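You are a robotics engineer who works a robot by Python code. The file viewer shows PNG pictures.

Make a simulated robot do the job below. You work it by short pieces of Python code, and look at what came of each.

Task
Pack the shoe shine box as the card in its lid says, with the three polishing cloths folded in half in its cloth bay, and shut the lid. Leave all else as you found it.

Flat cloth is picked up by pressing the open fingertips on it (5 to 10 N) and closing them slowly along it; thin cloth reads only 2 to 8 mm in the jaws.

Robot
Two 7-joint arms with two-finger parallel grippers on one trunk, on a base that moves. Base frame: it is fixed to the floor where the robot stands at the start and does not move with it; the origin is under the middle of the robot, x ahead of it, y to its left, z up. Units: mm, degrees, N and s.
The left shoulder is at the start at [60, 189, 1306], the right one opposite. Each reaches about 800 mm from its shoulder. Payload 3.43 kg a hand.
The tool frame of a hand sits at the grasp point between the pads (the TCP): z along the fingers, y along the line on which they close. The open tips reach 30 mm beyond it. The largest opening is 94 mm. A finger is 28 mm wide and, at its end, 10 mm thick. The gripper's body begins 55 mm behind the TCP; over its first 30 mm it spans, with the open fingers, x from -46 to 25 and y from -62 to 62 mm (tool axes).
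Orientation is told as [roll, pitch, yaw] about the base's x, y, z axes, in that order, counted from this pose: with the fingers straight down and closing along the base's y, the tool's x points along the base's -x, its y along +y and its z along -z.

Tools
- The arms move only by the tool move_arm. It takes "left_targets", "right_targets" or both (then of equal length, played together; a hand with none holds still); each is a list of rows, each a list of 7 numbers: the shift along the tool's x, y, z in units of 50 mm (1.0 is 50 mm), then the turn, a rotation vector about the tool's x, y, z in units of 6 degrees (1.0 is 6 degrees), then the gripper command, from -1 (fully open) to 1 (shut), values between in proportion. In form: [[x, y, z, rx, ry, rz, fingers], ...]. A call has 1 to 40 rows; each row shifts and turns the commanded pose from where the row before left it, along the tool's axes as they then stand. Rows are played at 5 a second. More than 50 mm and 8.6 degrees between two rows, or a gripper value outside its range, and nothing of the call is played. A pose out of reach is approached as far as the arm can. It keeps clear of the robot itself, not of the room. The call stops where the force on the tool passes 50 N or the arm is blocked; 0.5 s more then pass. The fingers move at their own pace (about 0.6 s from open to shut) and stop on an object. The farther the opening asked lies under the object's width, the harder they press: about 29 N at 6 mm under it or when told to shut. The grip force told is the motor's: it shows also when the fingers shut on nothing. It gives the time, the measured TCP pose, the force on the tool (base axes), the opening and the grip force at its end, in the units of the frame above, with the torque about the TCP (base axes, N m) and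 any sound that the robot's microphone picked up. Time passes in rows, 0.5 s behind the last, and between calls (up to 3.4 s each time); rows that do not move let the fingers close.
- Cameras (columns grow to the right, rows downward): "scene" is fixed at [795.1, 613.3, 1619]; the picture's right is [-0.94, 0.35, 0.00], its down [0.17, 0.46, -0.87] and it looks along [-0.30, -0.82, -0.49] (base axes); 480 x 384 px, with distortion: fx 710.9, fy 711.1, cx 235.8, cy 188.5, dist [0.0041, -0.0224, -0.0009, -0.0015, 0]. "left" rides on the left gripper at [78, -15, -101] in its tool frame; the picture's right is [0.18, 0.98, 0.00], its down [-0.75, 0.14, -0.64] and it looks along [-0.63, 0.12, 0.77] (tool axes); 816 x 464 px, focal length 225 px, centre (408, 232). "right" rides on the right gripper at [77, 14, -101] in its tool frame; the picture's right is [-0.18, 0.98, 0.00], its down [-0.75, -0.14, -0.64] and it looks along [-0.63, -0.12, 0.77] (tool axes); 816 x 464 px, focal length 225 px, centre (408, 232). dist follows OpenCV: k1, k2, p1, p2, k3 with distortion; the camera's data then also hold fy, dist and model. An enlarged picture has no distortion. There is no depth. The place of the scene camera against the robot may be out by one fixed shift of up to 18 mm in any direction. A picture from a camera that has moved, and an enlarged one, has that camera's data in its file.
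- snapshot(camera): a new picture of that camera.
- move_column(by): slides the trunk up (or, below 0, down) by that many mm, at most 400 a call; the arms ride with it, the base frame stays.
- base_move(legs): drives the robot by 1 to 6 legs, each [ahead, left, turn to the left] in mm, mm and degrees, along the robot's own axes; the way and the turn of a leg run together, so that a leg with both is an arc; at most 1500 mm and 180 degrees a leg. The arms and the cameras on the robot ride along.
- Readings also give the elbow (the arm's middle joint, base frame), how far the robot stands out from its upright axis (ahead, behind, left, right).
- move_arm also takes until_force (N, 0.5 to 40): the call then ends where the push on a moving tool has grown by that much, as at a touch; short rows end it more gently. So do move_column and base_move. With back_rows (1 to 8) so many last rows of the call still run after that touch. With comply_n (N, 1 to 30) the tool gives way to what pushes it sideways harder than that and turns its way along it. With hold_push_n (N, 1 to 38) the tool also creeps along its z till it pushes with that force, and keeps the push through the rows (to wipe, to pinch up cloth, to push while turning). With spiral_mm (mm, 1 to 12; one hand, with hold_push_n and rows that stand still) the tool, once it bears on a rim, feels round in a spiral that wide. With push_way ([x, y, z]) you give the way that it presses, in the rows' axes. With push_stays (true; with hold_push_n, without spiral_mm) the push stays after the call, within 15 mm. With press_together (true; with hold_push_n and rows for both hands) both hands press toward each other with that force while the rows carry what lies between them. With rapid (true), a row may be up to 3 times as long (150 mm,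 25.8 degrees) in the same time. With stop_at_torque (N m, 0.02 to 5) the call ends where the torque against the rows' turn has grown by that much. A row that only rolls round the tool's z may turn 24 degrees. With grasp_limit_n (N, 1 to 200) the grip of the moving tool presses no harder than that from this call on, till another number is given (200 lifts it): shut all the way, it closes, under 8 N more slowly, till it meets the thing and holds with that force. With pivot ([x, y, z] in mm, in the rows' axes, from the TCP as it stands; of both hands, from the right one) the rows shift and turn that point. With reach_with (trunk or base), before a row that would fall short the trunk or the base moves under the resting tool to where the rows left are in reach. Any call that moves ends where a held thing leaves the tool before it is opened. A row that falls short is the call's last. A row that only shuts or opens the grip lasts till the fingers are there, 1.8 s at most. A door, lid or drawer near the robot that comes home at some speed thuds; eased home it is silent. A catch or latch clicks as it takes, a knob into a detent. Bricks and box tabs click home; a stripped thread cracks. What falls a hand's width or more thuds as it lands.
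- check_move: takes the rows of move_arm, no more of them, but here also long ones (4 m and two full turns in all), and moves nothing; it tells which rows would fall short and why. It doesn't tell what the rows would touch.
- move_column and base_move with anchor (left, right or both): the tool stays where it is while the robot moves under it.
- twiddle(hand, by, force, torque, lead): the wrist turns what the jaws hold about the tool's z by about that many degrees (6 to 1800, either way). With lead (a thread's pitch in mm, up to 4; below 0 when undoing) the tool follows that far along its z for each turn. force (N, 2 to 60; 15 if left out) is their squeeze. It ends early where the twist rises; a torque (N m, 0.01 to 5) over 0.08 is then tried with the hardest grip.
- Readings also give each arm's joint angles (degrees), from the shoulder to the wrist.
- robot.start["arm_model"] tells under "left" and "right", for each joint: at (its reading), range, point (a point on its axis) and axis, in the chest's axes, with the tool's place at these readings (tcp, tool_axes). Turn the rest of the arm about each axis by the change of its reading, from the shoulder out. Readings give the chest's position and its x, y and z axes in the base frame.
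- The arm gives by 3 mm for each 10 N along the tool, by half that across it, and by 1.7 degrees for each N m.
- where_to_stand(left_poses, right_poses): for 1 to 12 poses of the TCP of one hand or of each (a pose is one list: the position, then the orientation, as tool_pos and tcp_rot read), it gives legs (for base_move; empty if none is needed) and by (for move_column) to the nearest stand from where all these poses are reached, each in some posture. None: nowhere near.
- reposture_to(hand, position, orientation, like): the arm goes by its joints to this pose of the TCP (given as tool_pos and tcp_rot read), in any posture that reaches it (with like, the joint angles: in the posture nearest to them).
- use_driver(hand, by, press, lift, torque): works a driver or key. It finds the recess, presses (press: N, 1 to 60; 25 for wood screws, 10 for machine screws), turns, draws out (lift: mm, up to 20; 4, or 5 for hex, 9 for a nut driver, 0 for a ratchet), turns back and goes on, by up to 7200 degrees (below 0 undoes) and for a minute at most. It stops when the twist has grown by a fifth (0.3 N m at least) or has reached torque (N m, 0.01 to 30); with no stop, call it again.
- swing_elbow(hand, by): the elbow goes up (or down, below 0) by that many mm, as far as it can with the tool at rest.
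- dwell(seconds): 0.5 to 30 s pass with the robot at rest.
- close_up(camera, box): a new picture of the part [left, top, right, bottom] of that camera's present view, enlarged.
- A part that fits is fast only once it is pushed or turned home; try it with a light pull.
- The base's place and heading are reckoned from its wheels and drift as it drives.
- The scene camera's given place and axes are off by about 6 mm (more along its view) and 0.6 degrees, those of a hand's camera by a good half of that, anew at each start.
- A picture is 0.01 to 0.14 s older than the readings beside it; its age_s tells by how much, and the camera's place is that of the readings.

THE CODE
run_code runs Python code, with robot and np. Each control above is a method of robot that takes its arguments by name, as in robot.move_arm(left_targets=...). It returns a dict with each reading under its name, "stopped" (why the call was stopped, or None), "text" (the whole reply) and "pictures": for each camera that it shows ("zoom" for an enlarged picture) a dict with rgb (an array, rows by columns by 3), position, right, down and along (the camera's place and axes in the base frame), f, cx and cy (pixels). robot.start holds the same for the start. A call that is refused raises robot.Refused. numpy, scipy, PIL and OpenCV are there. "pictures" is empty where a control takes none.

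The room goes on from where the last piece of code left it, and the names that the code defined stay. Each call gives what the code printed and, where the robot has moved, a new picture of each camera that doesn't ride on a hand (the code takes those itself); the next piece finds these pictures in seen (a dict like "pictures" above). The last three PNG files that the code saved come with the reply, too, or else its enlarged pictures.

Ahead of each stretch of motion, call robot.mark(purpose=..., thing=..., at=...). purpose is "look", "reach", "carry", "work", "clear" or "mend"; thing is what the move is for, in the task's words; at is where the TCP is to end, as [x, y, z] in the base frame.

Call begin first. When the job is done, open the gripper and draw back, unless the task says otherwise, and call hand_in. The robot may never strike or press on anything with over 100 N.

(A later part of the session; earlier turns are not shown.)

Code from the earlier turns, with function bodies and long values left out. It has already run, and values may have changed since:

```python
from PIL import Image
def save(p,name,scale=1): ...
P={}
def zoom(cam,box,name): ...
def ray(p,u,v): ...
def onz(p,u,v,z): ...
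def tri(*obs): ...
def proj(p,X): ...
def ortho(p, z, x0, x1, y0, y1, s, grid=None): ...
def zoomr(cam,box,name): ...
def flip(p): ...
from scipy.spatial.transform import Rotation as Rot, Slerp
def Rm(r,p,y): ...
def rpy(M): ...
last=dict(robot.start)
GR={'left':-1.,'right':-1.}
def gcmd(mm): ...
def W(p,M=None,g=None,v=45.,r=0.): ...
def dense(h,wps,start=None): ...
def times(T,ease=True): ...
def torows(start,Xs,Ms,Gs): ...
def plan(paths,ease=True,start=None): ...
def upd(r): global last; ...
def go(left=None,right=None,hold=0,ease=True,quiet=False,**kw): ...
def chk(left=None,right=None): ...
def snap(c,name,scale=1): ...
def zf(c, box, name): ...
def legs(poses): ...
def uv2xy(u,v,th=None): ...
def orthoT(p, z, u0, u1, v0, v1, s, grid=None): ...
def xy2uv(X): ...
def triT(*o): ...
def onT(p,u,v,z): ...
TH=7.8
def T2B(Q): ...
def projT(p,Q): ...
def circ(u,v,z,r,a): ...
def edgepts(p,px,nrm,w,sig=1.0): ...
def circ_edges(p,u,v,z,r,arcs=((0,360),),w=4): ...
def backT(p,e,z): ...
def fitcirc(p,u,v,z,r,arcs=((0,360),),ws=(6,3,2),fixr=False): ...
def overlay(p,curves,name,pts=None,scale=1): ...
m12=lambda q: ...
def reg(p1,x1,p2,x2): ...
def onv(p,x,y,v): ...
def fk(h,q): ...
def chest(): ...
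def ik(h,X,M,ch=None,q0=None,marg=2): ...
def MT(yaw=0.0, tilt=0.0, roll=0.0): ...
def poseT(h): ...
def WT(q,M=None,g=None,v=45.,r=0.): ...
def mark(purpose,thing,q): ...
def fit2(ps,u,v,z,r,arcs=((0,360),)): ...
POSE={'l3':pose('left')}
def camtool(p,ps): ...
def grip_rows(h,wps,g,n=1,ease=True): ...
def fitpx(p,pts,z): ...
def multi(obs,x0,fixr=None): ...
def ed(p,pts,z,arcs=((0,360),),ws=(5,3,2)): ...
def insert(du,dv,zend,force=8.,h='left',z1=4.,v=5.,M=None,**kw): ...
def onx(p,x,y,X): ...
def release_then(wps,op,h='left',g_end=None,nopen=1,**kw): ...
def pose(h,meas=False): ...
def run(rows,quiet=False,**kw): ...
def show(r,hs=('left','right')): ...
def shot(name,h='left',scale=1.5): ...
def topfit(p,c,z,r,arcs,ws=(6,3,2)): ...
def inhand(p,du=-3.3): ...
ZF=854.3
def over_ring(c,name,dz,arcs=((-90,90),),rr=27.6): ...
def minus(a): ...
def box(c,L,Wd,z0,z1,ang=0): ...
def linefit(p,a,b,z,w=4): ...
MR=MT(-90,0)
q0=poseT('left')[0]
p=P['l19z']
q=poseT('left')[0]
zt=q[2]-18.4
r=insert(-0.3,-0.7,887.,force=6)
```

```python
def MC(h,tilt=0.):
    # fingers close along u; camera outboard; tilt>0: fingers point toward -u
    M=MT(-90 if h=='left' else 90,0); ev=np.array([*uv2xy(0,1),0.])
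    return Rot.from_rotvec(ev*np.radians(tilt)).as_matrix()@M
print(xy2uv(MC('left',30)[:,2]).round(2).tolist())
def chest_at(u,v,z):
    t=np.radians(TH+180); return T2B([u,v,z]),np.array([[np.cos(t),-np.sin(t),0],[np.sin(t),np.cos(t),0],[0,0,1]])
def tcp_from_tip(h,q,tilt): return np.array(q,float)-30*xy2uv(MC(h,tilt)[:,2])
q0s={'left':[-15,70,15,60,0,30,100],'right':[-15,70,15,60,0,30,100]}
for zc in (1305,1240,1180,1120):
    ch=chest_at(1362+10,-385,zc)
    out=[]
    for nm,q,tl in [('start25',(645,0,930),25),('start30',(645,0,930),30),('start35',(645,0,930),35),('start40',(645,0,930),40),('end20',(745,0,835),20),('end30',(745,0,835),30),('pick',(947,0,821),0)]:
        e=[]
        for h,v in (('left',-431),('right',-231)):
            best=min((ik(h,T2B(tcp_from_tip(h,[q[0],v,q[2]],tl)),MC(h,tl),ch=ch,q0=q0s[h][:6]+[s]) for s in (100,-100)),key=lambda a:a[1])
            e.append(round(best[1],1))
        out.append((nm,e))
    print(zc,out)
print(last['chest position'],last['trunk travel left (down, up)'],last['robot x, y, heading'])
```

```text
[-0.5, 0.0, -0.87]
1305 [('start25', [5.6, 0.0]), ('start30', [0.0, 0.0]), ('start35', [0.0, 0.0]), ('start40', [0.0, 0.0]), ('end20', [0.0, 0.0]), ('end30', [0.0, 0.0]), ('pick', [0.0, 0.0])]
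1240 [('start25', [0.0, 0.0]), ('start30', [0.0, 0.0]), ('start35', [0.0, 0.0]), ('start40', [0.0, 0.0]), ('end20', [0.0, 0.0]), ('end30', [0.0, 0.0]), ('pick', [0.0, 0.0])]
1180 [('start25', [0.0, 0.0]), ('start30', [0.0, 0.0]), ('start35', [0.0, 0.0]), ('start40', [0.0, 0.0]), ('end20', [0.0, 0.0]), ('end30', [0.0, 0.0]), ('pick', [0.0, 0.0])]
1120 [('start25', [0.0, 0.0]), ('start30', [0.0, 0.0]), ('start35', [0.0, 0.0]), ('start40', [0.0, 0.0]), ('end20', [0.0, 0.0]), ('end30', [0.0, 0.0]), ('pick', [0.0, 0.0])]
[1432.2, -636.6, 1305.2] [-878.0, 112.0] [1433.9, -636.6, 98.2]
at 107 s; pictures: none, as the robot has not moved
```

```python
def RB(x,y,z):
    X,Y,t=last['robot x, y, heading']; t=np.radians(t); return np.array([X+x*np.cos(t)-y*np.sin(t),Y+x*np.sin(t)+y*np.cos(t),z])
hd=last['robot x, y, heading'][2]; q=poseT('left')[0]; Xr,Mr=pose('right')
wl=[WT([q[0]+1,q[1],945],MR,v=25,r=20),W(RB(400,450,1040),Rm(0,0,hd-40),gcmd(54),r=150),W(RB(473,187,1080),Rm(0,0,hd-90),gcmd(54))]
wr=[W(Xr+(RB(400,-220,1110)-Xr)*0.15,Rm(0,0,hd+10),r=20),W(RB(400,-220,1110),Rm(0,0,hd+50),gcmd(70),r=100),W(RB(473,-13,1080),Rm(0,0,hd+90),gcmd(54))]
chk(left=wl,right=wr)
lg=legs([(*uv2xy(1470,-810),hd+45),(*uv2xy(1425,-790),TH+180)]); print(lg)
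```

```text
16 rows: every row is in reach
[[-39.7, -134.5, 45.0], [50.5, -1.5, 44.6]]
at 107 s; pictures: scene
```

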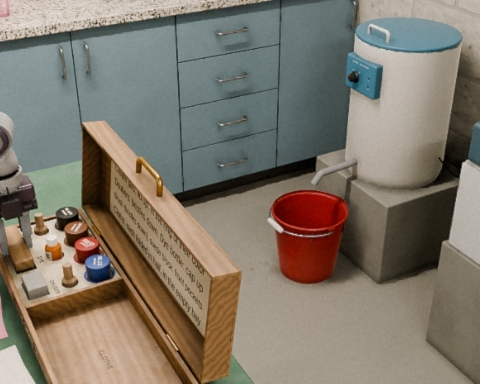

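```python
mark('reach','yellow polishing cloth',[950,-977,1080])
GR['left']=gcmd(44); rows=plan({'left':wl,'right':wr})
rows['left']=[[0,0,0,0,0,0,gcmd(44)]]+rows['left']; rows['right']=[[0,0,0,0,0,0,-1.]]+rows['right']
r=run(rows)
r=robot.base_move(legs=lg); upd(r); CM={'left':None,'right':None}; show(r); print(r['robot x, y, heading'],xy2uv(r['robot x, y, heading'][:2]),r['stands out'])
shot('l21'); shot('r21','right');
```

```text
t 111.8 stopped: None
  left uvz [1143.9 -354.1 1078.1] [0.1, 0.2, 8.1] F [-0.5 -0.1 -0.4] open 54.1 grip 0.0 J [-0.3, 30.8, 28.1, 88.7, -0.3, 32.2, -89.3]
  right uvz [1345.1 -352.2 1081. ] [0.0, -0.2, -171.9] F [-0.1  0.  -0.1] open 54.3 grip 0.0 J [-23.0, 40.5, 17.0, 85.5, 0.3, 36.9, -67.3]
t 116.2 stopped: None
  left uvz [ 954.4 -971.5 1077.9] [0.1, 0.1, 97.2] F [ 0.5  0.1 -0.5] open 54.1 grip 0.0 J [-0.3, 30.7, 28.2, 88.8, -0.2, 32.1, -89.4]
  right uvz [ 955.1 -770.8 1080.9] [0.1, -0.1, -82.8] F [-0.1 -0.2  0. ] open 54.3 grip 0.0 J [-23.0, 40.5, 17.0, 85.5, 0.2, 36.9, -67.2]
[1520.0, -586.1, -172.8] [1426.4 -787. ] [520.0, 260.0, 290.0, 270.0]
at 116 s; pictures: scene, l21.png, r21.png
```

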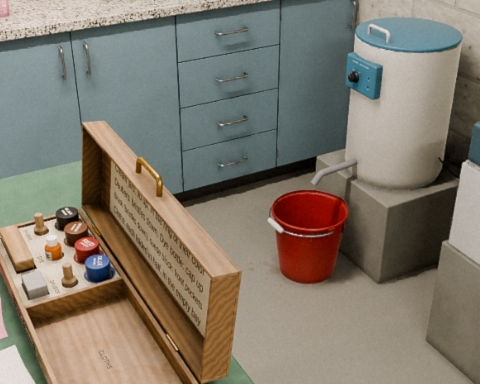

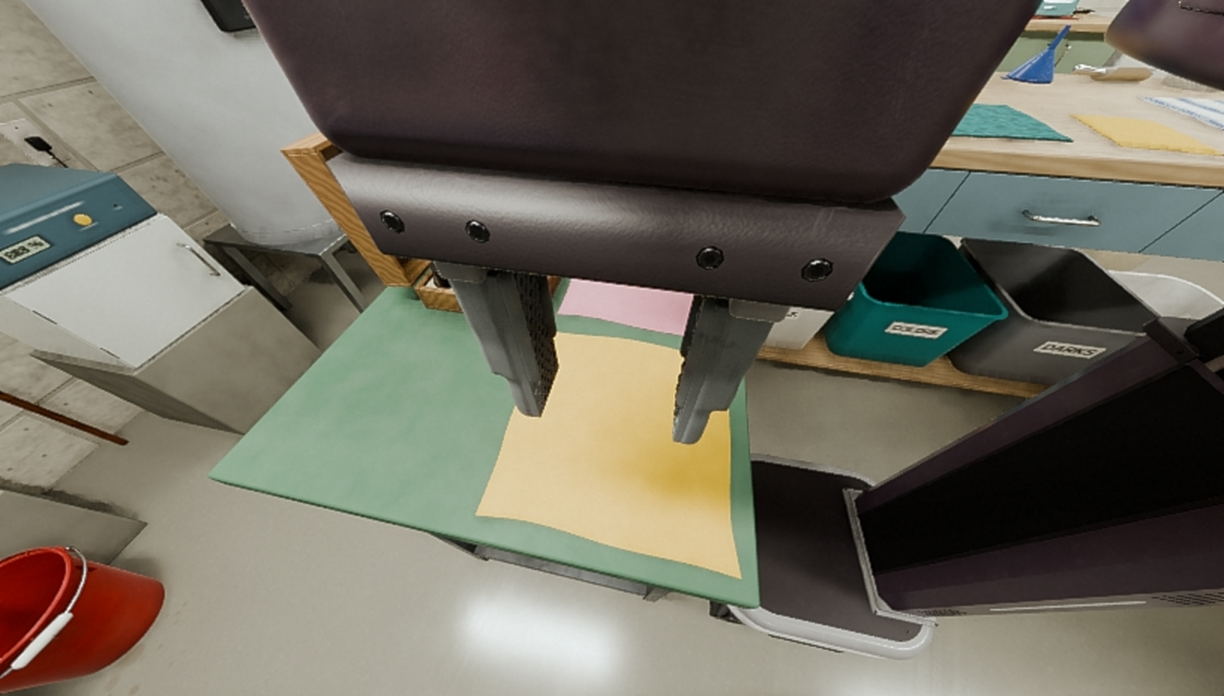

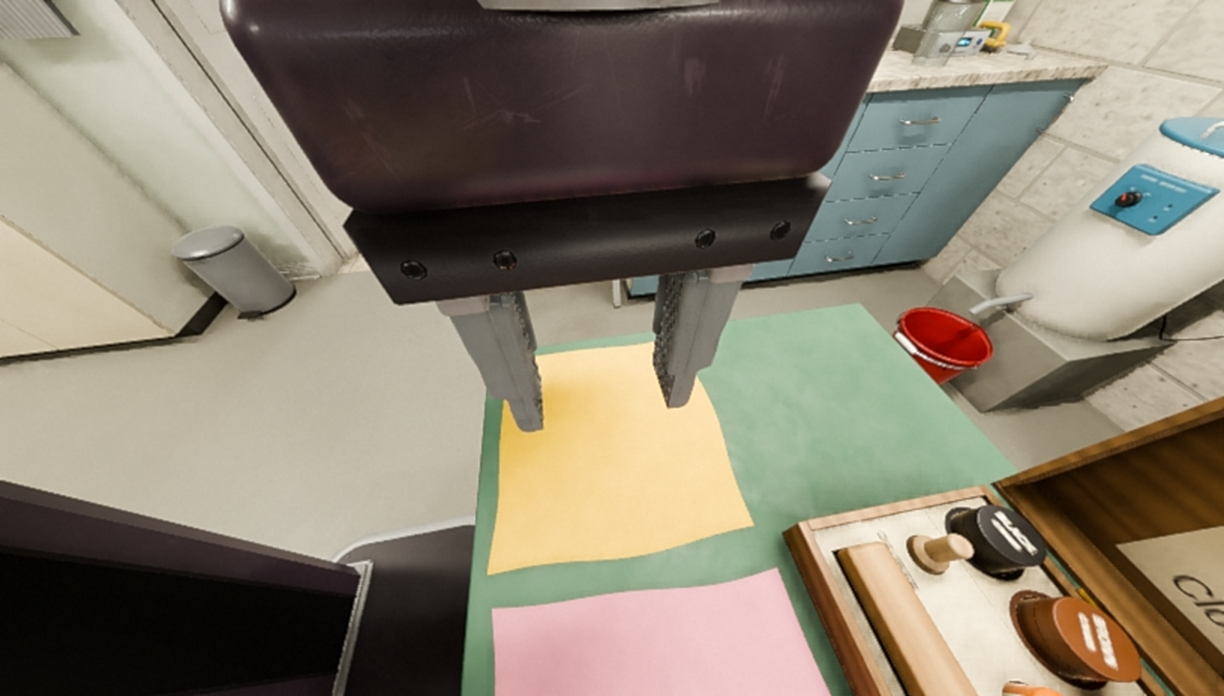

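```python
a=orthoT(P['l21'],821.5,740.,1140.,-1060.,-660.,0.7,50); b=orthoT(P['r21'],821.5,740.,1140.,-1060.,-660.,0.7,50)
im=Image.new('RGB',(a.width*2,a.height)); im.paste(a,(0,0)); im.paste(b,(a.width,0)); im.save('a.png')
zf('left',[440,360,640,464],'l21b')
Lp,Rp=P['l21'],P['r21']
print('yellow L',[onT(Lp,x/1.5,y/1.5,821.5) for x,y in [(476,514),(741,578)]],'R',[onT(Rp,x/1.5,y/1.5,821.5) for x,y in [(753,525),(487,574)]])
print('table corner L',onT(Lp,759/1.5,607/1.5,821.5),onT(Lp,209/1.5,476/1.5,821.5),'R',onT(Rp,860/1.5,303/1.5,821.5), 'tri',triT((Lp,209/1.5,476/1.5),(Rp,860/1.5,303/1.5)))
print('pink',triT((Lp,559/1.5,313/1.5),(Rp,777/1.5,569/1.5)),onT(Rp,777/1.5,569/1.5,821.5),onT(Rp,492/1.5,609/1.5,821.5))
print('box corner',onT(Rp,798/1.5,523/1.5,859.5),onT(Rp,985/1.5,485/1.5,859.5))
```

```text
yellow L [array([ 822.7, -987.3,  821.5]), array([1074.2, -995. ,  821.5])] R [array([ 821.5, -743.6,  821.5]), array([1071.4, -752.6,  821.5])]
table corner L [ 1087.7 -1013.1   821.5] [  531.1 -1002.    821.5] R [  514.7 -1001.7   821.5] tri (array([  519.4, -1000.9,   818.5]), [5.2, 5.2])
pink (array([ 824. , -706.3,  827.1]), [4.4, 4.4]) [ 816.8 -706.4  821.5] [1066.3 -726.6  821.5]
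box corner [ 798.5 -732.4  859.5] [ 611.8 -728.1  859.5]
at 116 s; pictures: a.png, l21b.png
```

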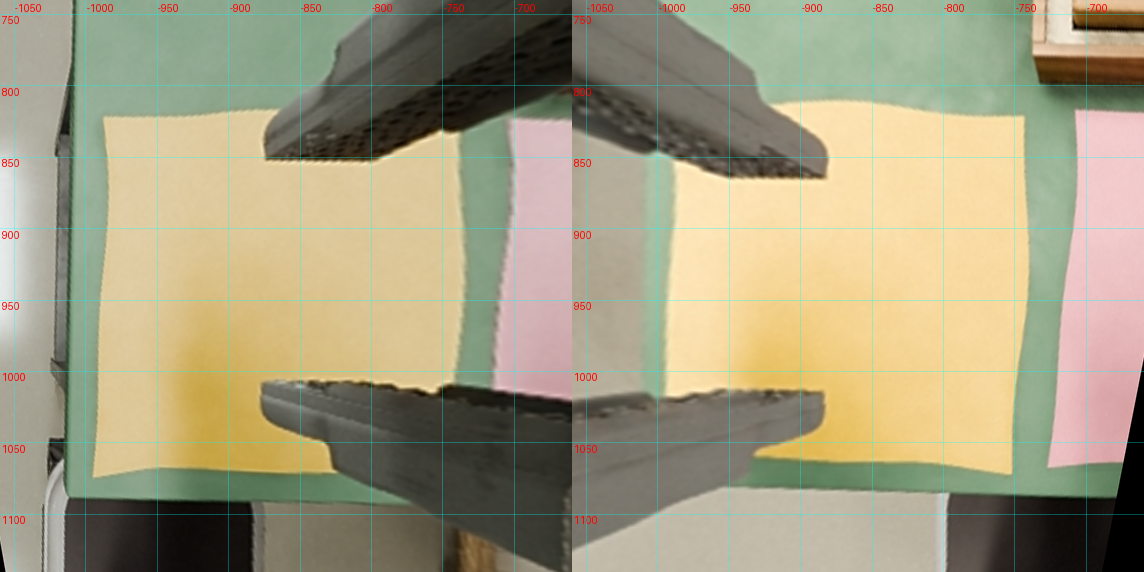

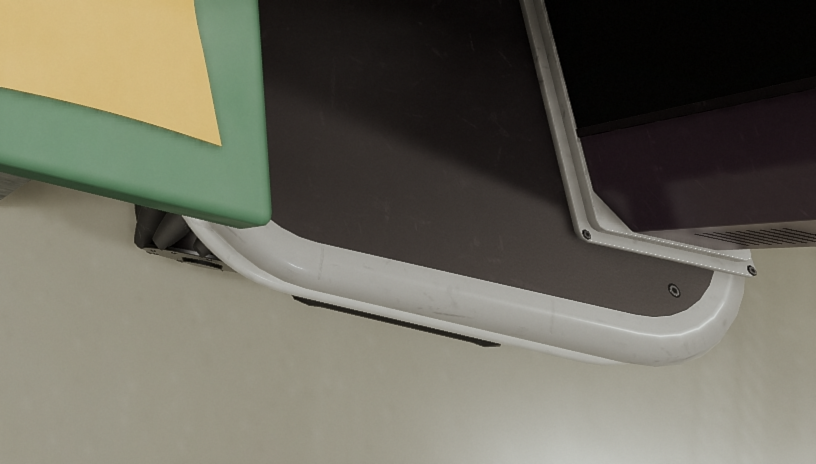

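```python
TH=6.7
print('wheel front',onT(P['l21b'],135,243,70.),'leg',onT(Lp,652/1.5,600/1.5,0.),onT(Lp,668/1.5,592/1.5,0.),'table corner',onT(Lp,759/1.5,607/1.5,821.5),'robot',xy2uv(last['robot x, y, heading'][:2]))
mark('reach','yellow polishing cloth',poseT('left')[0]-[0,0,105])
r=robot.move_column(by=-105); upd(r); show(r); print(r['chest position'])
shot('l22'); shot('r22','right')
a=orthoT(P['l22'],821.5,760.,1160.,-1040.,-640.,0.7,50); b=orthoT(P['r22'],821.5,760.,1160.,-1040.,-640.,0.7,50)
im=Image.new('RGB',(a.width*2,a.height)); im.paste(a,(0,0)); im.paste(b,(a.width,0)); im.save('a.png')
zf('right',[320,240,500,310],'r22f');
```

```text
wheel front [1228.6 -952.    70. ] leg [1088.3 -947.3    0. ] [1130.6 -920.4    0. ] table corner [1107.  -992.1  821.5] robot [1441.2 -759.4]
t 118.0 stopped: None
  left uvz [ 973.2 -951.5  974.1] [0.1, 0.2, 97.2] F [-0.2 -0.1 -0.3] open 54.1 grip 0.1 J [-0.4, 30.6, 28.5, 88.4, -0.3, 32.3, -89.2]
  right uvz [ 970.2 -750.8  976.7] [0.0, -0.1, -82.8] F [-0.2  0.2 -0.2] open 54.3 grip 0.1 J [-22.9, 40.6, 17.0, 85.3, 0.2, 36.9, -67.3]
[1520.5, -588.5, 1200.9]
at 118 s; pictures: scene, r22.png, a.png, r22f.png
```

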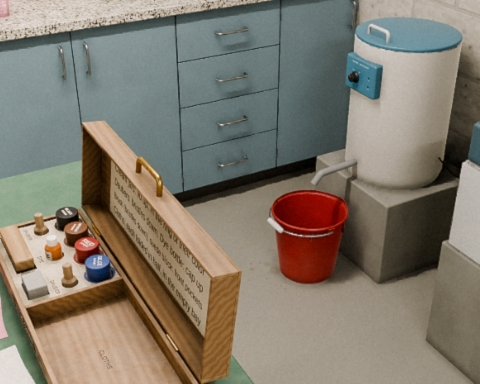

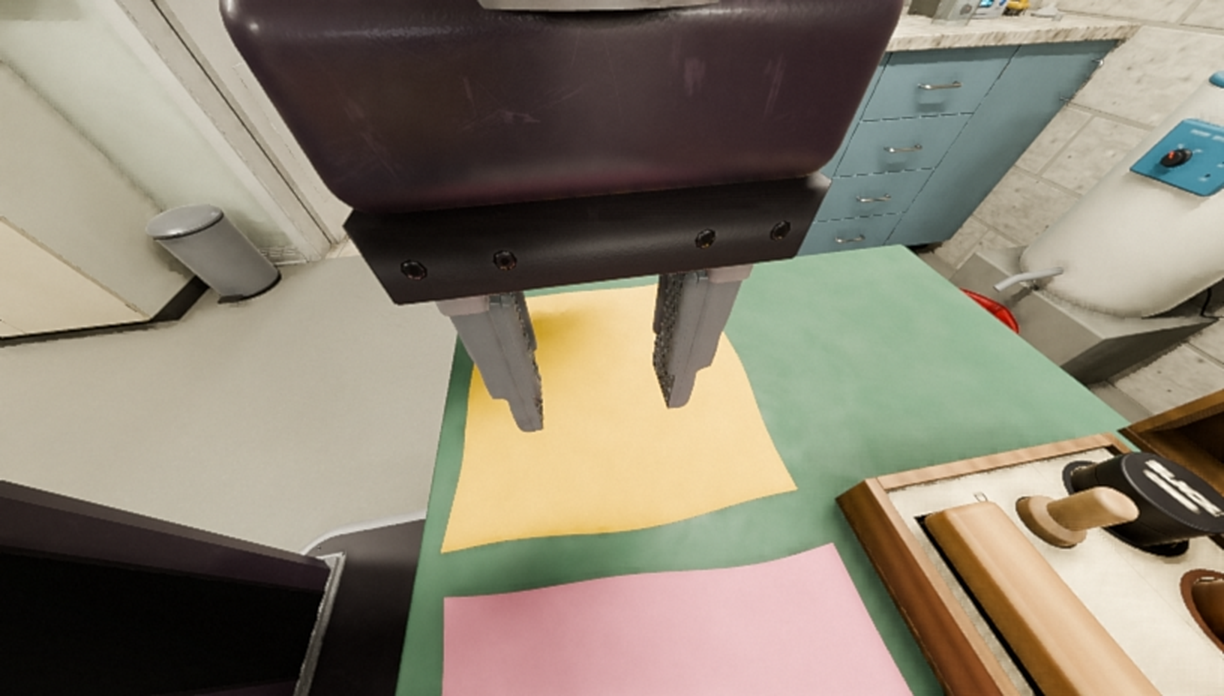

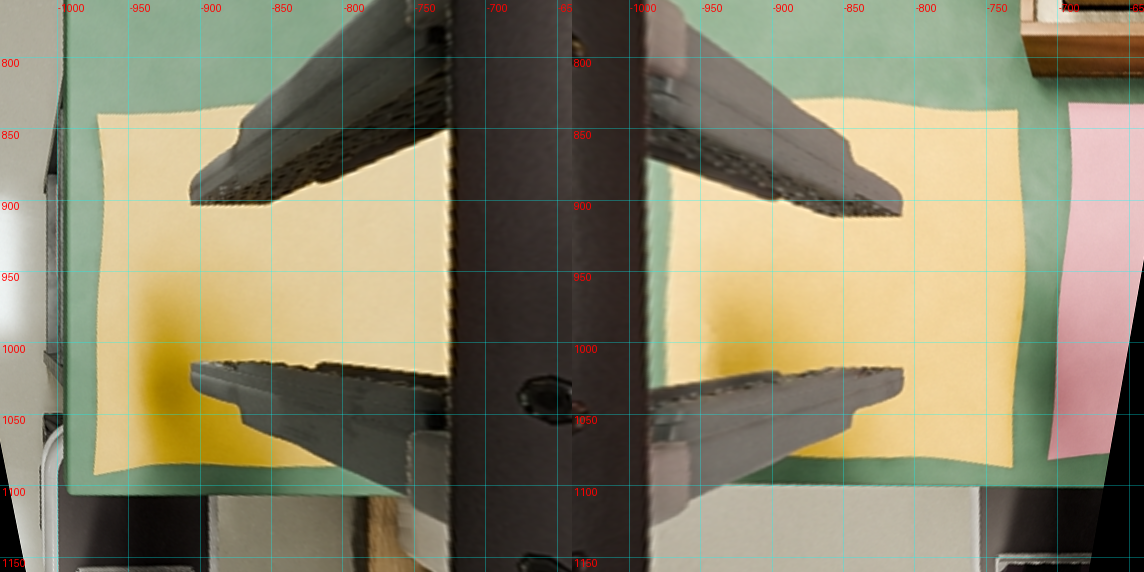

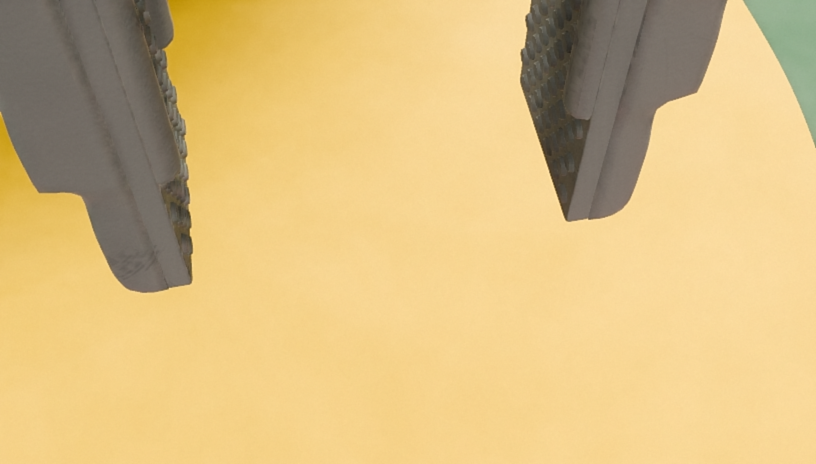

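```python
ct=camtool(P['r22f'],POSE['r22']); print(onz(ct,191,283,30.),onz(ct,567,221,30.),onz(ct,521,80,30.))
print('z by parallax',triT((P['l21'],476/1.5,514/1.5),(P['l22'],*projT(P['l22'],[840,-972,821.5]))),triT((P['r21'],753/1.5,525/1.5),(P['r22'],796/1.5,489/1.5)),triT((P['r21'],487/1.5,574/1.5),(P['r22'],441/1.5,552/1.5)))
tl=np.array([961.5,-947,862.]); tr=np.array([959.5,-745,862.])
chk(left=[WT(tl,MC('left'),v=30)],right=[WT(tr,MC('right'),v=30)])
```

```text
[ 7.8 30.9 30. ] [  7.9 -23.   30. ] [-18.1 -23.1  30. ]
z by parallax (array([ 844. , -972.9,  828.1]), [0.5, 0.5]) (array([ 832.7, -729.4,  813.6]), [0.6, 0.6]) (array([1084.2, -731. ,  826.9]), [0.1, 0.1])
5 rows: every row is in reach
at 118 s; pictures: scene
```

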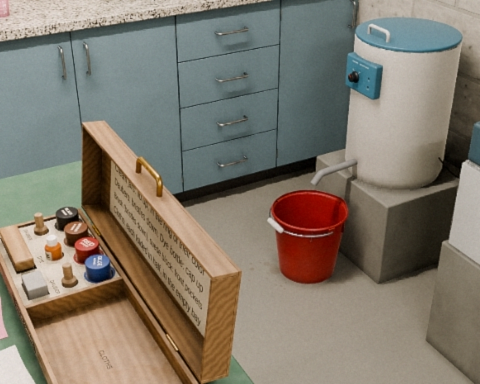

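```python
DEL={'left':np.zeros(3),'right':np.array([8.3,-3.6,-5.9])}
def fixcam(p,c):
    if c in DEL: p['position']=np.array(p['position'])+pose(c,True)[1]@DEL[c]
    return p
def snap(c,name,scale=1):
    p=robot.snapshot(camera=c)['pictures'][c]
    if c!='scene': p=fixcam(flip(p),c)
    P[name]=p; save(p,name+'.png',scale); return p
def zf(c,box,name):
    l,t,r_,b=box
    p=fixcam(flip(robot.close_up(camera=c,box=[int(816-r_),int(464-b),int(816-l),int(464-t)])['pictures']['zoom']),c)
    P[name]=p; save(p,name+'.png'); return p
def both(name,scale=1.0):
    a=shot('l'+name,'left',1); b=shot('r'+name,'right',1)
    import os; os.remove('l'+name+'.png'); os.remove('r'+name+'.png')
    im=Image.fromarray(np.vstack([a['rgb'],b['rgb']])); im=im.resize((int(im.width*scale),int(im.height*scale)),Image.LANCZOS); im.save('b'+name+'.png')
tl=np.array([961.5,-947,864.]); tr=np.array([956.5,-737,866.])
mark('reach','yellow polishing cloth',tl-[0,0,10])
r=go(left=[WT(tl,MC('left'),v=30)],right=[WT(tr,MC('right'),v=30)])
both('23',1.3)
```

```text
t 119.5 stopped: None
  left uvz [ 960.9 -947.5  863.1] [0.1, 0.0, 96.8] F [ 0.4 -0.3 -0.4] open 54.1 grip 0.0 J [-0.9, 48.1, 31.0, 77.3, 0.0, 23.5, -89.5]
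  right uvz [ 956.3 -737.6  865.3] [0.0, 0.2, -83.3] F [-0.3 -0.2  0.3] open 54.3 grip 0.1 J [-20.9, 56.5, 19.7, 75.3, -0.4, 28.5, -68.4]
at 119 s; pictures: scene, b23.png
```

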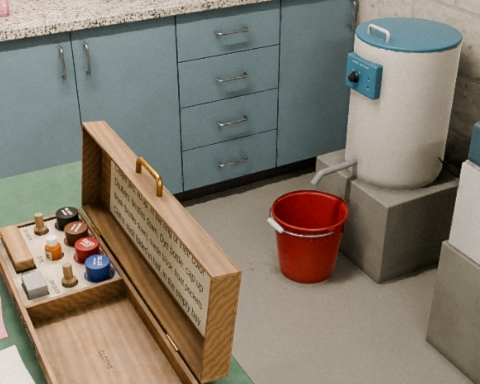

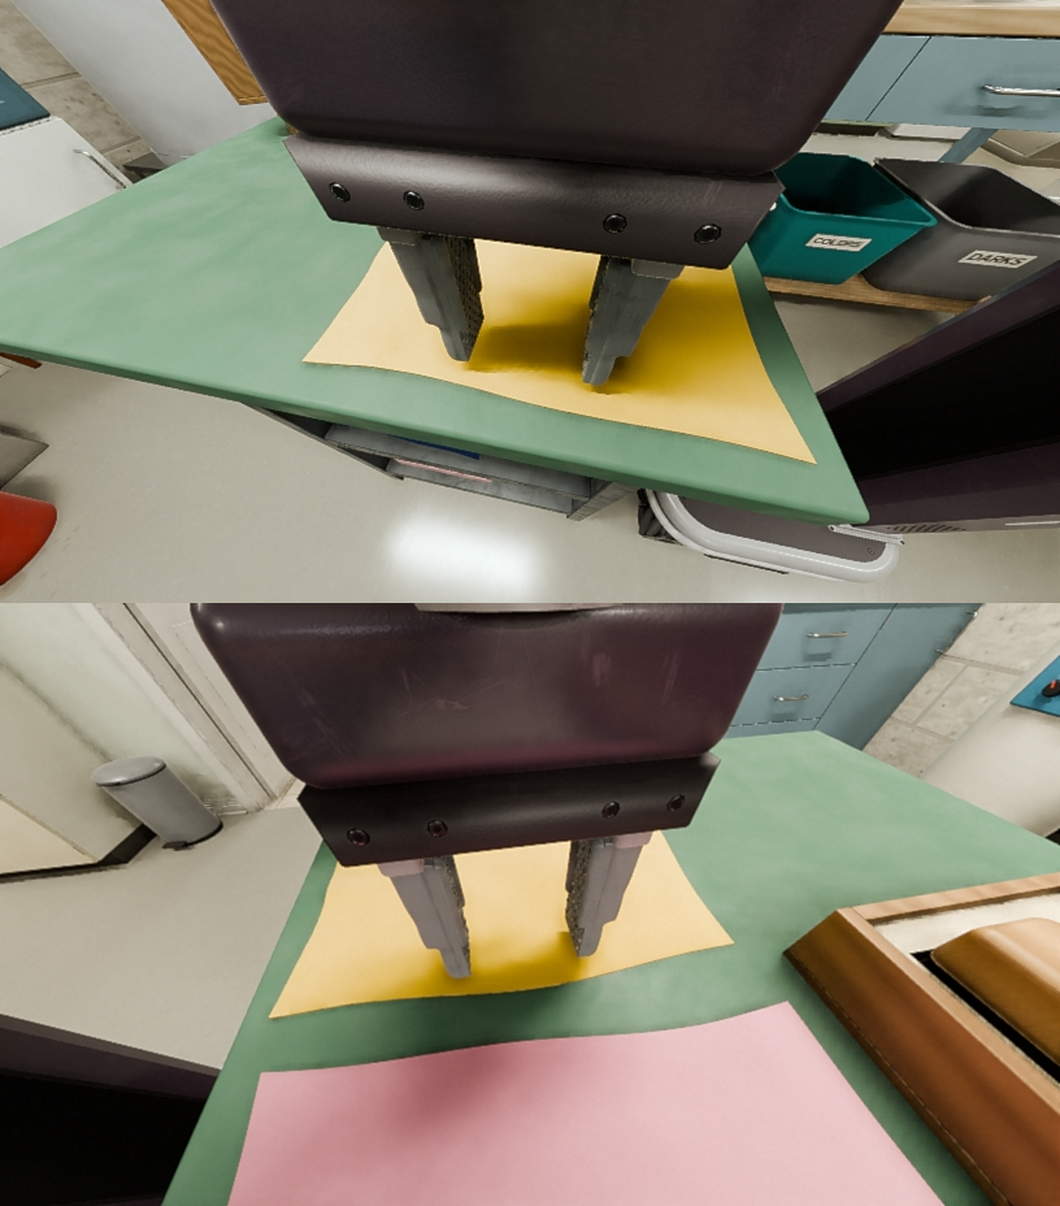

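```python
for z in (818.,822.,826.):
    print(z,'L',[onT(P['l23'],x/1.3,y/1.3,z) for x,y in [(303,360),(817,463),(520,400)]],'R',[onT(P['r23'],x/1.3,y/1.3-464,z) for x,y in [(734,943),(270,1019),(520,990)]])
print(triT((P['l22'],*projT(P['l22'],[1092.5,-974.5,821.5])),(P['l23'],817/1.3,463/1.3)),triT((P['l22'],*projT(P['l22'],[840,-972,821.5])),(P['l23'],303/1.3,360/1.3)))
```

```text
818.0 L [array([ 835.9, -970.1,  818. ]), array([1095.8, -973. ,  818. ]), array([ 959.9, -969.7,  818. ])] R [array([ 825.8, -725. ,  818. ]), array([1089.1, -727.3,  818. ]), array([ 960.1, -719.2,  818. ])]
822.0 L [array([ 839.8, -971.5,  822. ]), array([1092.5, -974.4,  822. ]), array([ 960.3, -971.2,  822. ])] R [array([ 829.5, -723.1,  822. ]), array([1085.9, -725.4,  822. ]), array([ 960.3, -717.5,  822. ])]
826.0 L [array([ 843.6, -973. ,  826. ]), array([1089.2, -975.8,  826. ]), array([ 960.7, -972.7,  826. ])] R [array([ 833.2, -721.3,  826. ]), array([1082.8, -723.5,  826. ]), array([ 960.5, -715.8,  826. ])]
(array([1092. , -974.7,  822.6]), [0.1, 0.1]) (array([ 841.4, -972.3,  823.8]), [0.2, 0.2])
at 119 s; pictures: none, as the robot has not moved
```

```python
def pinch(nwait=7,nclose=10,F=7.):
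    rows={}
    for h in ('left','right'):
        g0=GR[h]; rows[h]=[[0,0,0,0,0,0,g0]]*nwait+[[0,0,0,0,0,0,float(g)] for g in np.linspace(g0,1,nclose+1)[1:]]+[[0,0,0,0,0,0,1.]]
    return run(rows,hold_push_n=F)
mark('work','yellow polishing cloth',tl-[0,0,10])
r=pinch(); both('24',1.3)
```

```text
t 128.6 stopped: None
  left uvz [ 961.2 -946.8  849.9] [0.1, 0.1, 96.7] F [-0.3 -0.2  6. ] open 8.6 grip 16.0 J [-1.0, 50.4, 31.0, 75.6, -0.3, 22.7, -89.2]
  right uvz [ 955.2 -738.1  855.4] [-0.4, -0.1, -83.2] F [-1.4  0.5  8.4] open 2.6 grip 13.8 J [-20.8, 58.1, 19.9, 74.0, -0.1, 27.4, -68.8]
at 129 s; pictures: scene, b24.png
```

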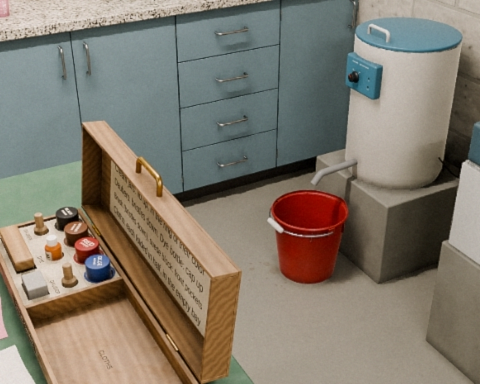

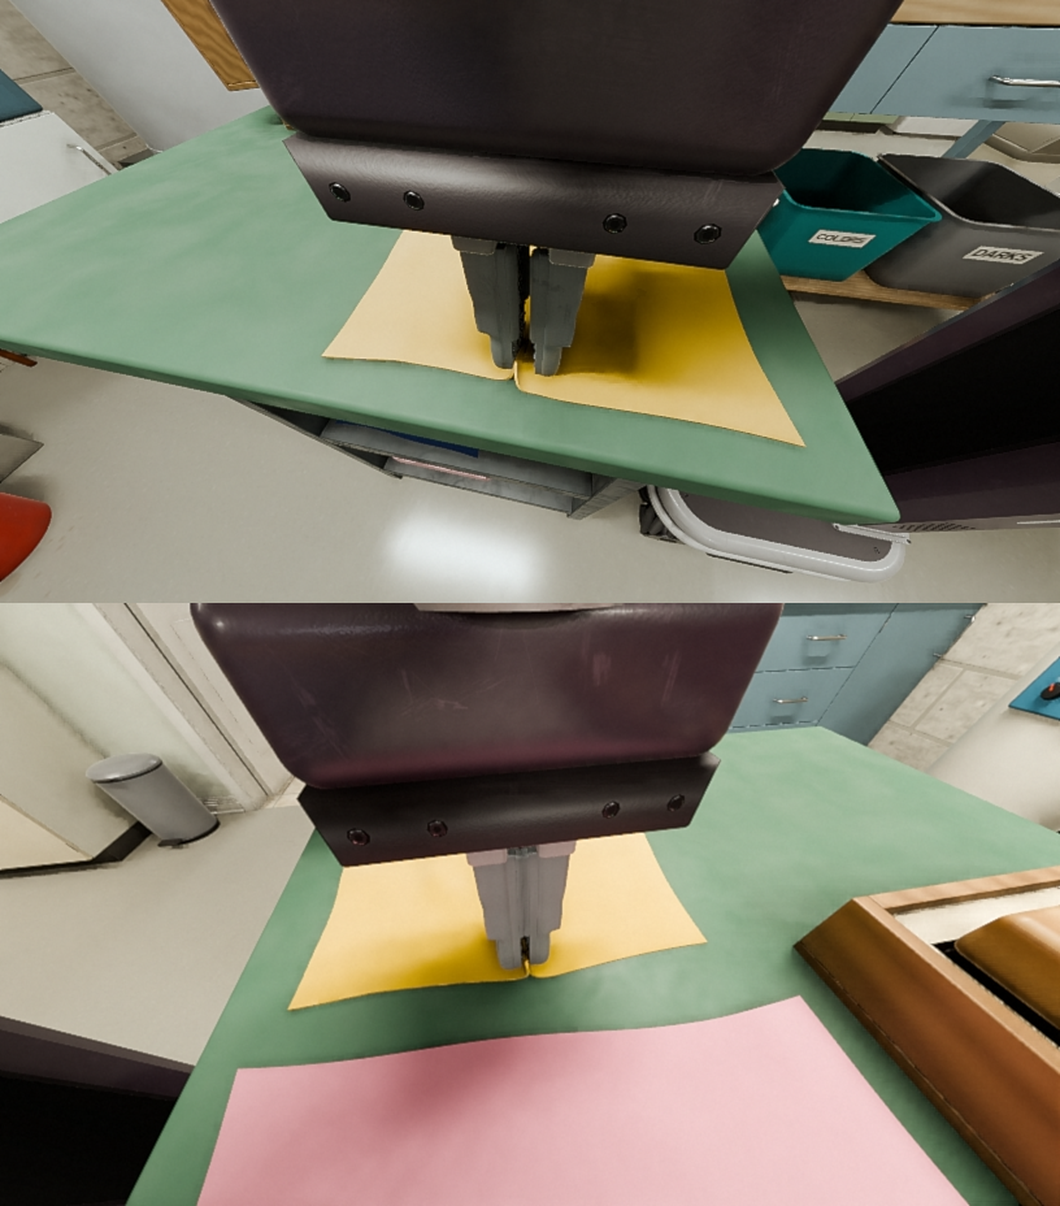

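```python
zf('left',[355,240,455,320],'zl'); zf('right',[355,230,455,310],'zr')
print('L',[onT(P['l24'],x/1.3,y/1.3,822.5) for x,y in [(323,356),(805,445)]],'R',[onT(P['r24'],x/1.3,y/1.3-464,826.) for x,y in [(707,941),(289,1010)]])
```

```text
L [array([ 861.2, -972.1,  822.5]), array([1079.7, -972.4,  822.5])] R [array([ 854.3, -721.6,  826. ]), array([1065.5, -721.4,  826. ])]
at 129 s; pictures: zl.png, zr.png
```

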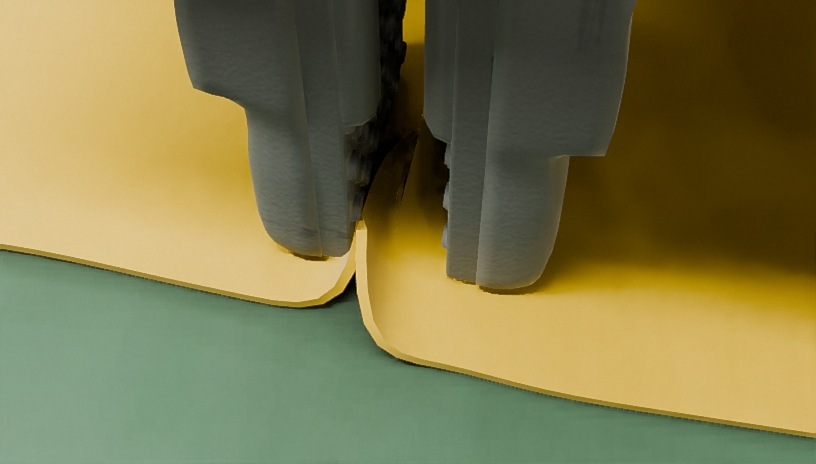

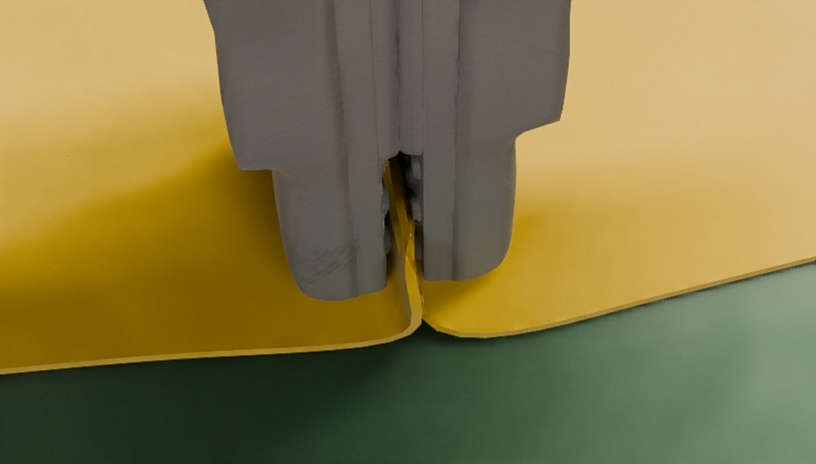

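```python
for nm,v,pts in [('zl',-971.5,[(200,287),(300,304),(335,295),(355,265),(360,225),(366,300),(385,348),(420,363),(600,402)]),('zr',-717,[(200,354),(370,342),(415,325),(410,270),(400,210),(388,165),(420,300),(440,328),(480,335),(600,312)])]:
    print(nm,[tuple(onv(P[nm],x,y,v)[[0,2]].round(1).tolist()) for x,y in pts])
a=orthoT(P['l24'],822.5,830.,1110.,-1000.,-780.,0.45,20); b=orthoT(P['r24'],826.,830.,1110.,-910.,-690.,0.45,20)
im=Image.new('RGB',(a.width*2,a.height)); im.paste(a,(0,0)); im.paste(b,(a.width,0)); im.save('a.png')
```

```text
zl [(942.8, 831.3), (953.0, 831.5), (956.7, 835.0), (958.9, 842.1), (959.7, 850.0), (959.7, 835.1), (961.3, 824.6), (964.9, 822.4), (983.5, 820.9)]
zr [(978.2, 833.1), (960.2, 829.3), (955.3, 831.5), (955.8, 843.8), (956.7, 855.5), (957.8, 863.4), (954.7, 837.0), (952.5, 829.9), (947.9, 826.5), (934.1, 827.2)]
at 129 s; pictures: a.png
```

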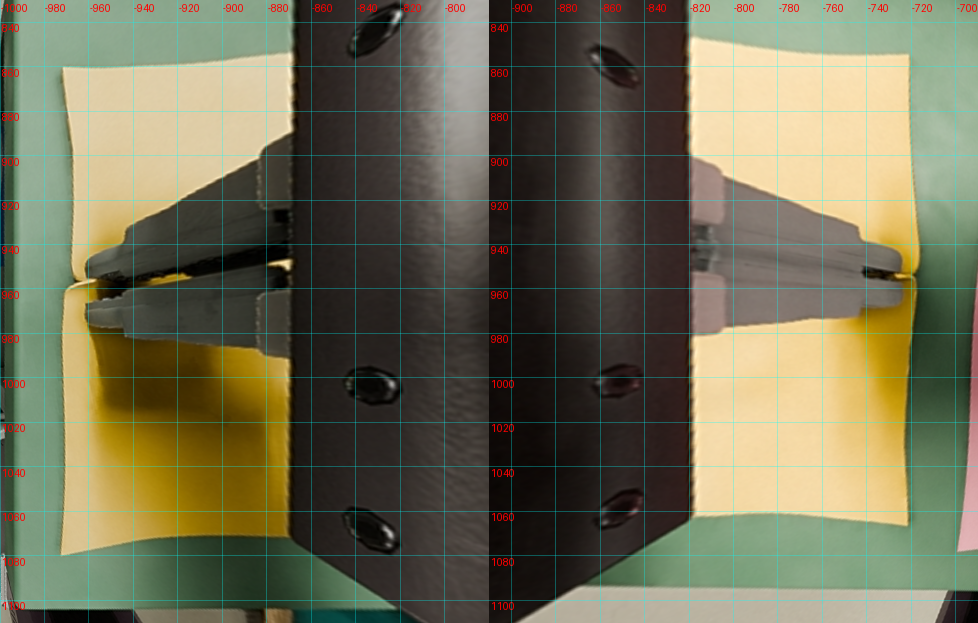

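```python
ql,qr=poseT('left')[0],poseT('right')[0]
mark('carry','yellow polishing cloth',ql+[0,0,175])
r=go(left=[WT(ql+[0,0,175],MC('left'),1.,v=20)],right=[WT(qr+[0,0,175],MC('right'),1.,v=20)])
both('25',1.3)
```

```text
t 131.0 stopped: None
  left uvz [ 961.4 -947.5 1021.4] [-0.1, -0.2, 96.6] F [ 0.4  0.9 -0.7] open 2.6 grip 28.7 J [-0.8, 27.4, 25.1, 87.2, 0.2, 40.4, -89.9]
  right uvz [ 956.6 -737.  1026.3] [-0.1, -0.1, -83.3] F [-0.  -0.9 -0.1] open 2.6 grip 13.3 J [-20.7, 36.2, 15.1, 84.4, 0.1, 44.1, -68.9]
at 132 s; pictures: scene, b25.png
```

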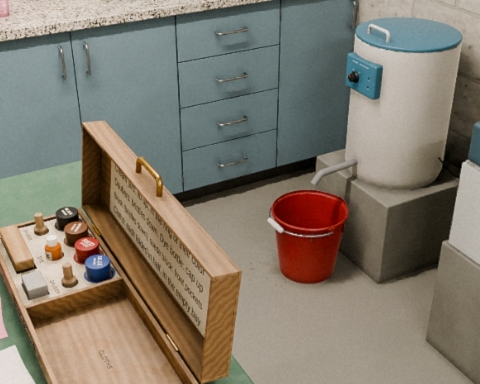

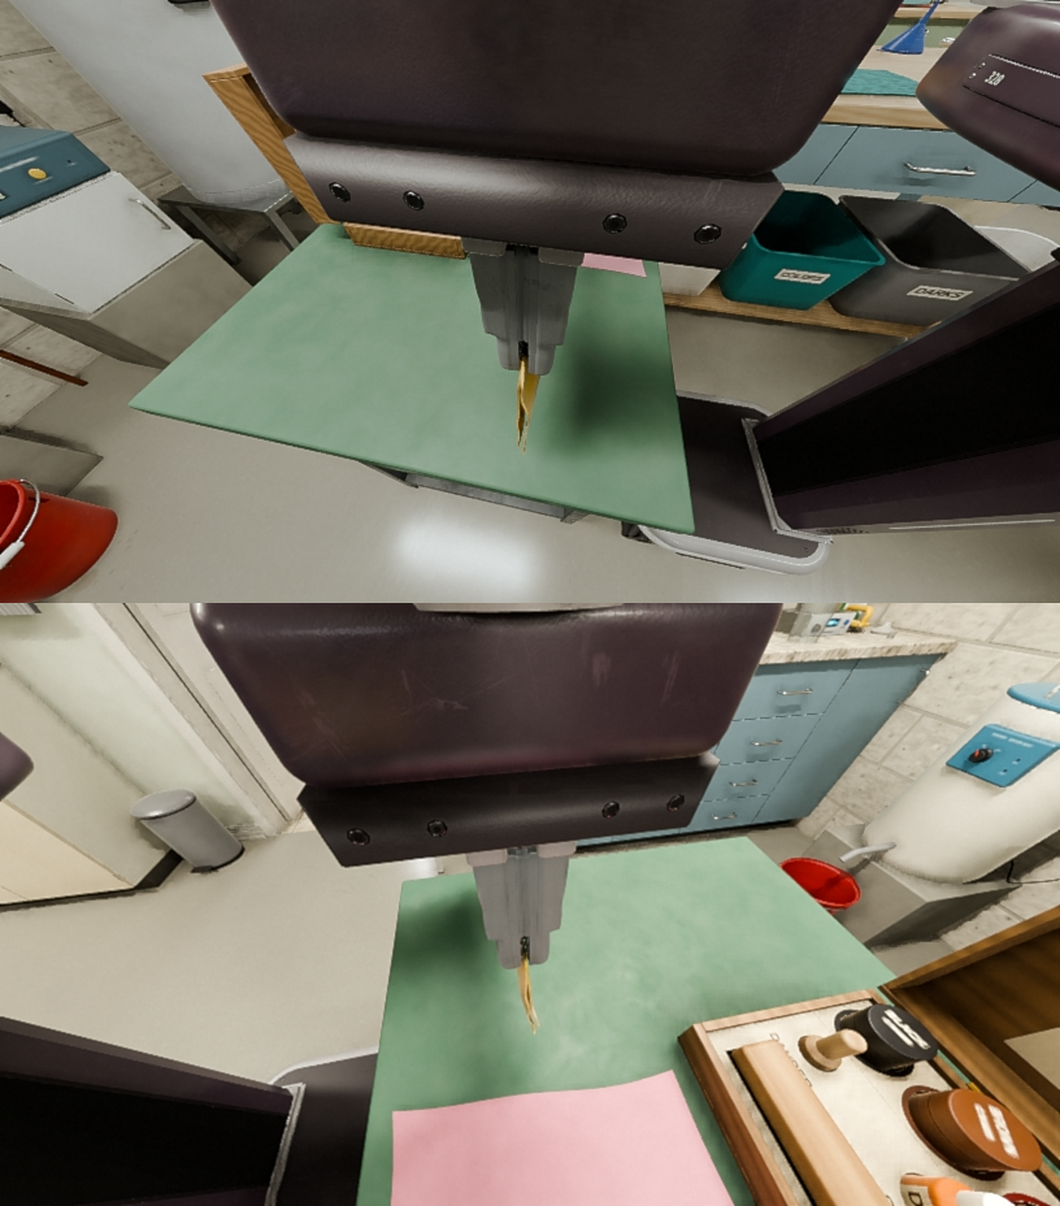

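```python
def legs(poses):
    x,y,th=last['robot x, y, heading']; out=[]
    for X,Y,T_ in poses:
        dd=(T_-th+180)%360-180; d=np.radians(dd); c,s_=np.cos(np.radians(th)),np.sin(np.radians(th))
        a=c*(X-x)+s_*(Y-y); l=-s_*(X-x)+c*(Y-y)
        if abs(d)>1e-6:
            Vm=np.array([[np.sin(d)/d,-(1-np.cos(d))/d],[(1-np.cos(d))/d,np.sin(d)/d]]); a,l=np.linalg.solve(Vm,[a,l])
        out.append([round(float(a),1),round(float(l),1),round(float(dd),2)]); x,y,th=X,Y,T_
    return out
lg=legs([(*uv2xy(1370,-372),TH+180)]); print(lg)
mark('carry','yellow polishing cloth',[890,-560,1021])
r=robot.base_move(legs=lg); upd(r); CM={'left':None,'right':None}; show(r); print(r['robot x, y, heading'],xy2uv(r['robot x, y, heading'][:2]))
both('26',1.3)
```

```text
[[69.6, -387.9, -0.5]]
t 134.2 stopped: None
  left uvz [ 888.4 -544.8 1021.1] [-0.1, -0.3, 95.8] F [ 0.2  0.9 -0.3] open 2.6 grip 29.1 J [-0.8, 27.3, 25.1, 87.3, 0.2, 40.2, -89.9]
  right uvz [ 886.6 -334.5 1026.6] [-0.1, 0.0, -84.1] F [-0.3 -0.8  0.1] open 2.6 grip 13.2 J [-20.8, 36.1, 15.1, 84.4, 0.1, 44.1, -68.9]
[1404.7, -200.1, -173.9] [1371.8 -362.6]
at 135 s; pictures: scene, b26.png
```

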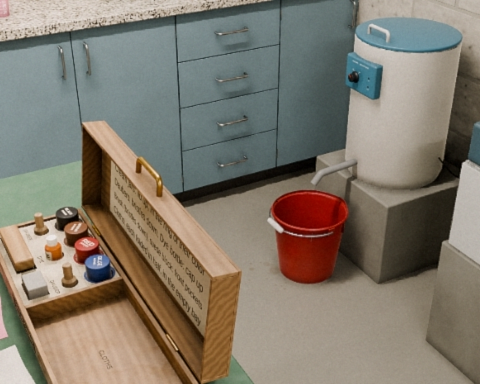

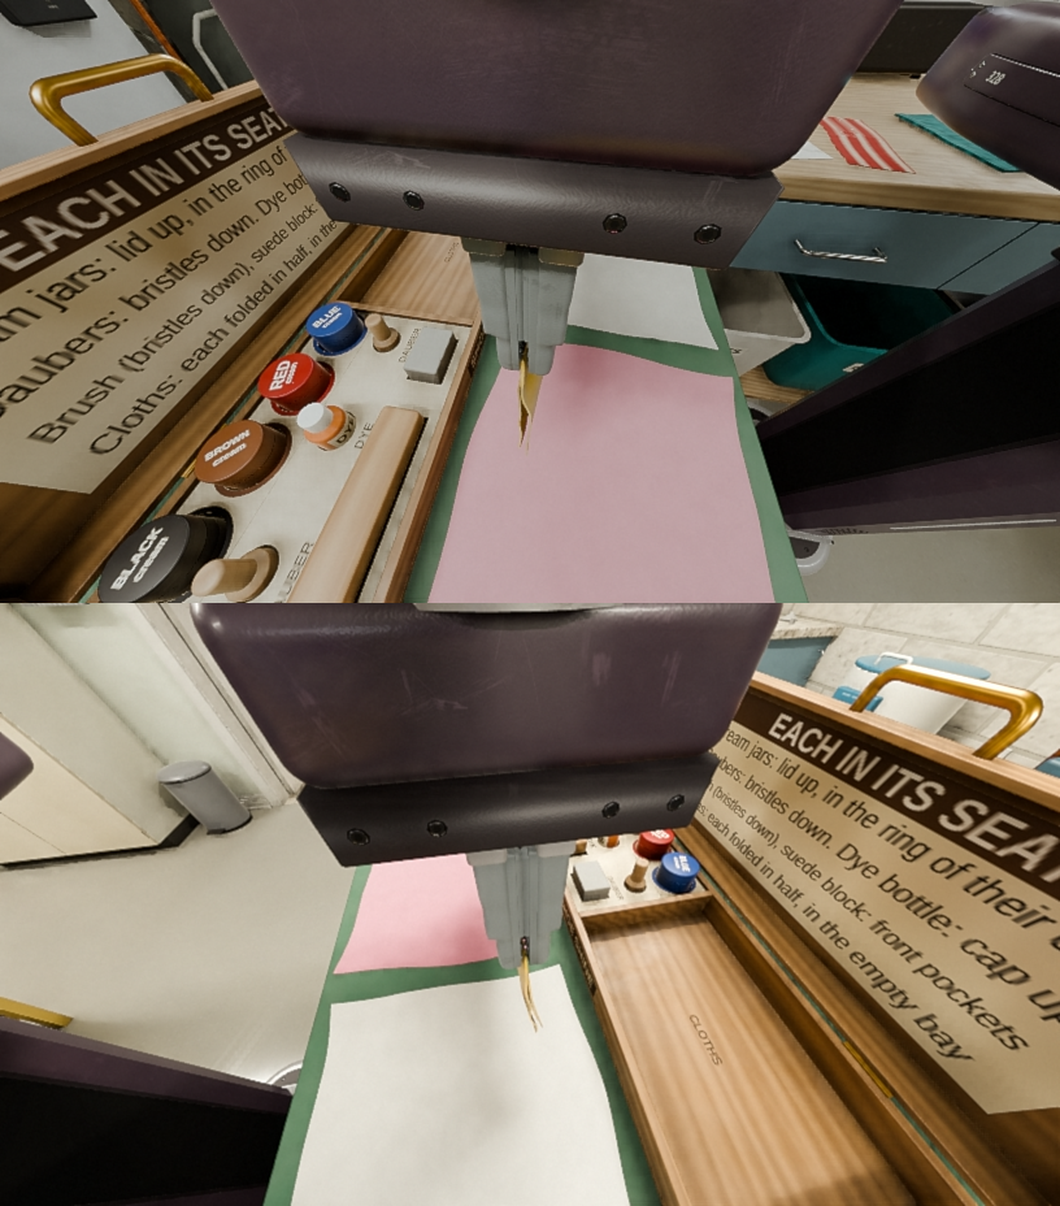

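```python
a=orthoT(P['l26'],859.5,590.,1140.,-720.,-320.,0.7,50); b=orthoT(P['r26'],864.,590.,1140.,-560.,-160.,0.7,50)
im=Image.new('RGB',(a.width*2,a.height)); im.paste(a,(0,0)); im.paste(b,(a.width,0)); im.save('a.png')
zf('left',[0,10,210,130],'l26h'); zf('right',[620,10,816,130],'r26h')
Lp,Rp=P['l26'],P['r26']
print('R bay rim inner',[onT(Rp,x/1.3,y/1.3-464,864.) for x,y in [(581,917),(713,900),(668,1200),(958,1200)]])
print('R floor corner',[onT(Rp,x/1.3,y/1.3-464,z) for z in (828.,832.) for x,y in [(703,922)]])
print('L rim',[onT(Lp,x/1.3,y/1.3,859.5) for x,y in [(474,322),(360,303),(396,600),(100,585)]])
print('white',[onT(Rp,x/1.3,y/1.3-464,826.) for x,y in [(560,965),(330,1003)]],onT(Lp,719/1.3,347/1.3,822.5))
print('pink',[onT(Rp,x/1.3,y/1.3-464,826.) for x,y in [(334,974)]],onT(Lp,732/1.3,377/1.3,822.5))
```

```text
R bay rim inner [array([ 799.3, -437.5,  864. ]), array([ 634.5, -430.9,  864. ]), array([ 815.2, -205.9,  864. ]), array([ 631.2, -168.9,  864. ])]
R floor corner [array([ 633.9, -424.2,  828. ]), array([ 637.4, -421.8,  832. ])]
L rim [array([ 809.1, -444.7,  859.5]), array([ 670.2, -441.1,  859.5]), array([ 823.2, -661.3,  859.5]), array([ 632.1, -687.4,  859.5])]
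white [array([ 830.8, -401.9,  826. ]), array([1082.4, -406.6,  826. ])] [1092.5 -405.3  822.5]
pink [array([1085.7, -441.4,  826. ])] [1097.3 -443.1  822.5]
at 135 s; pictures: a.png, l26h.png, r26h.png
```

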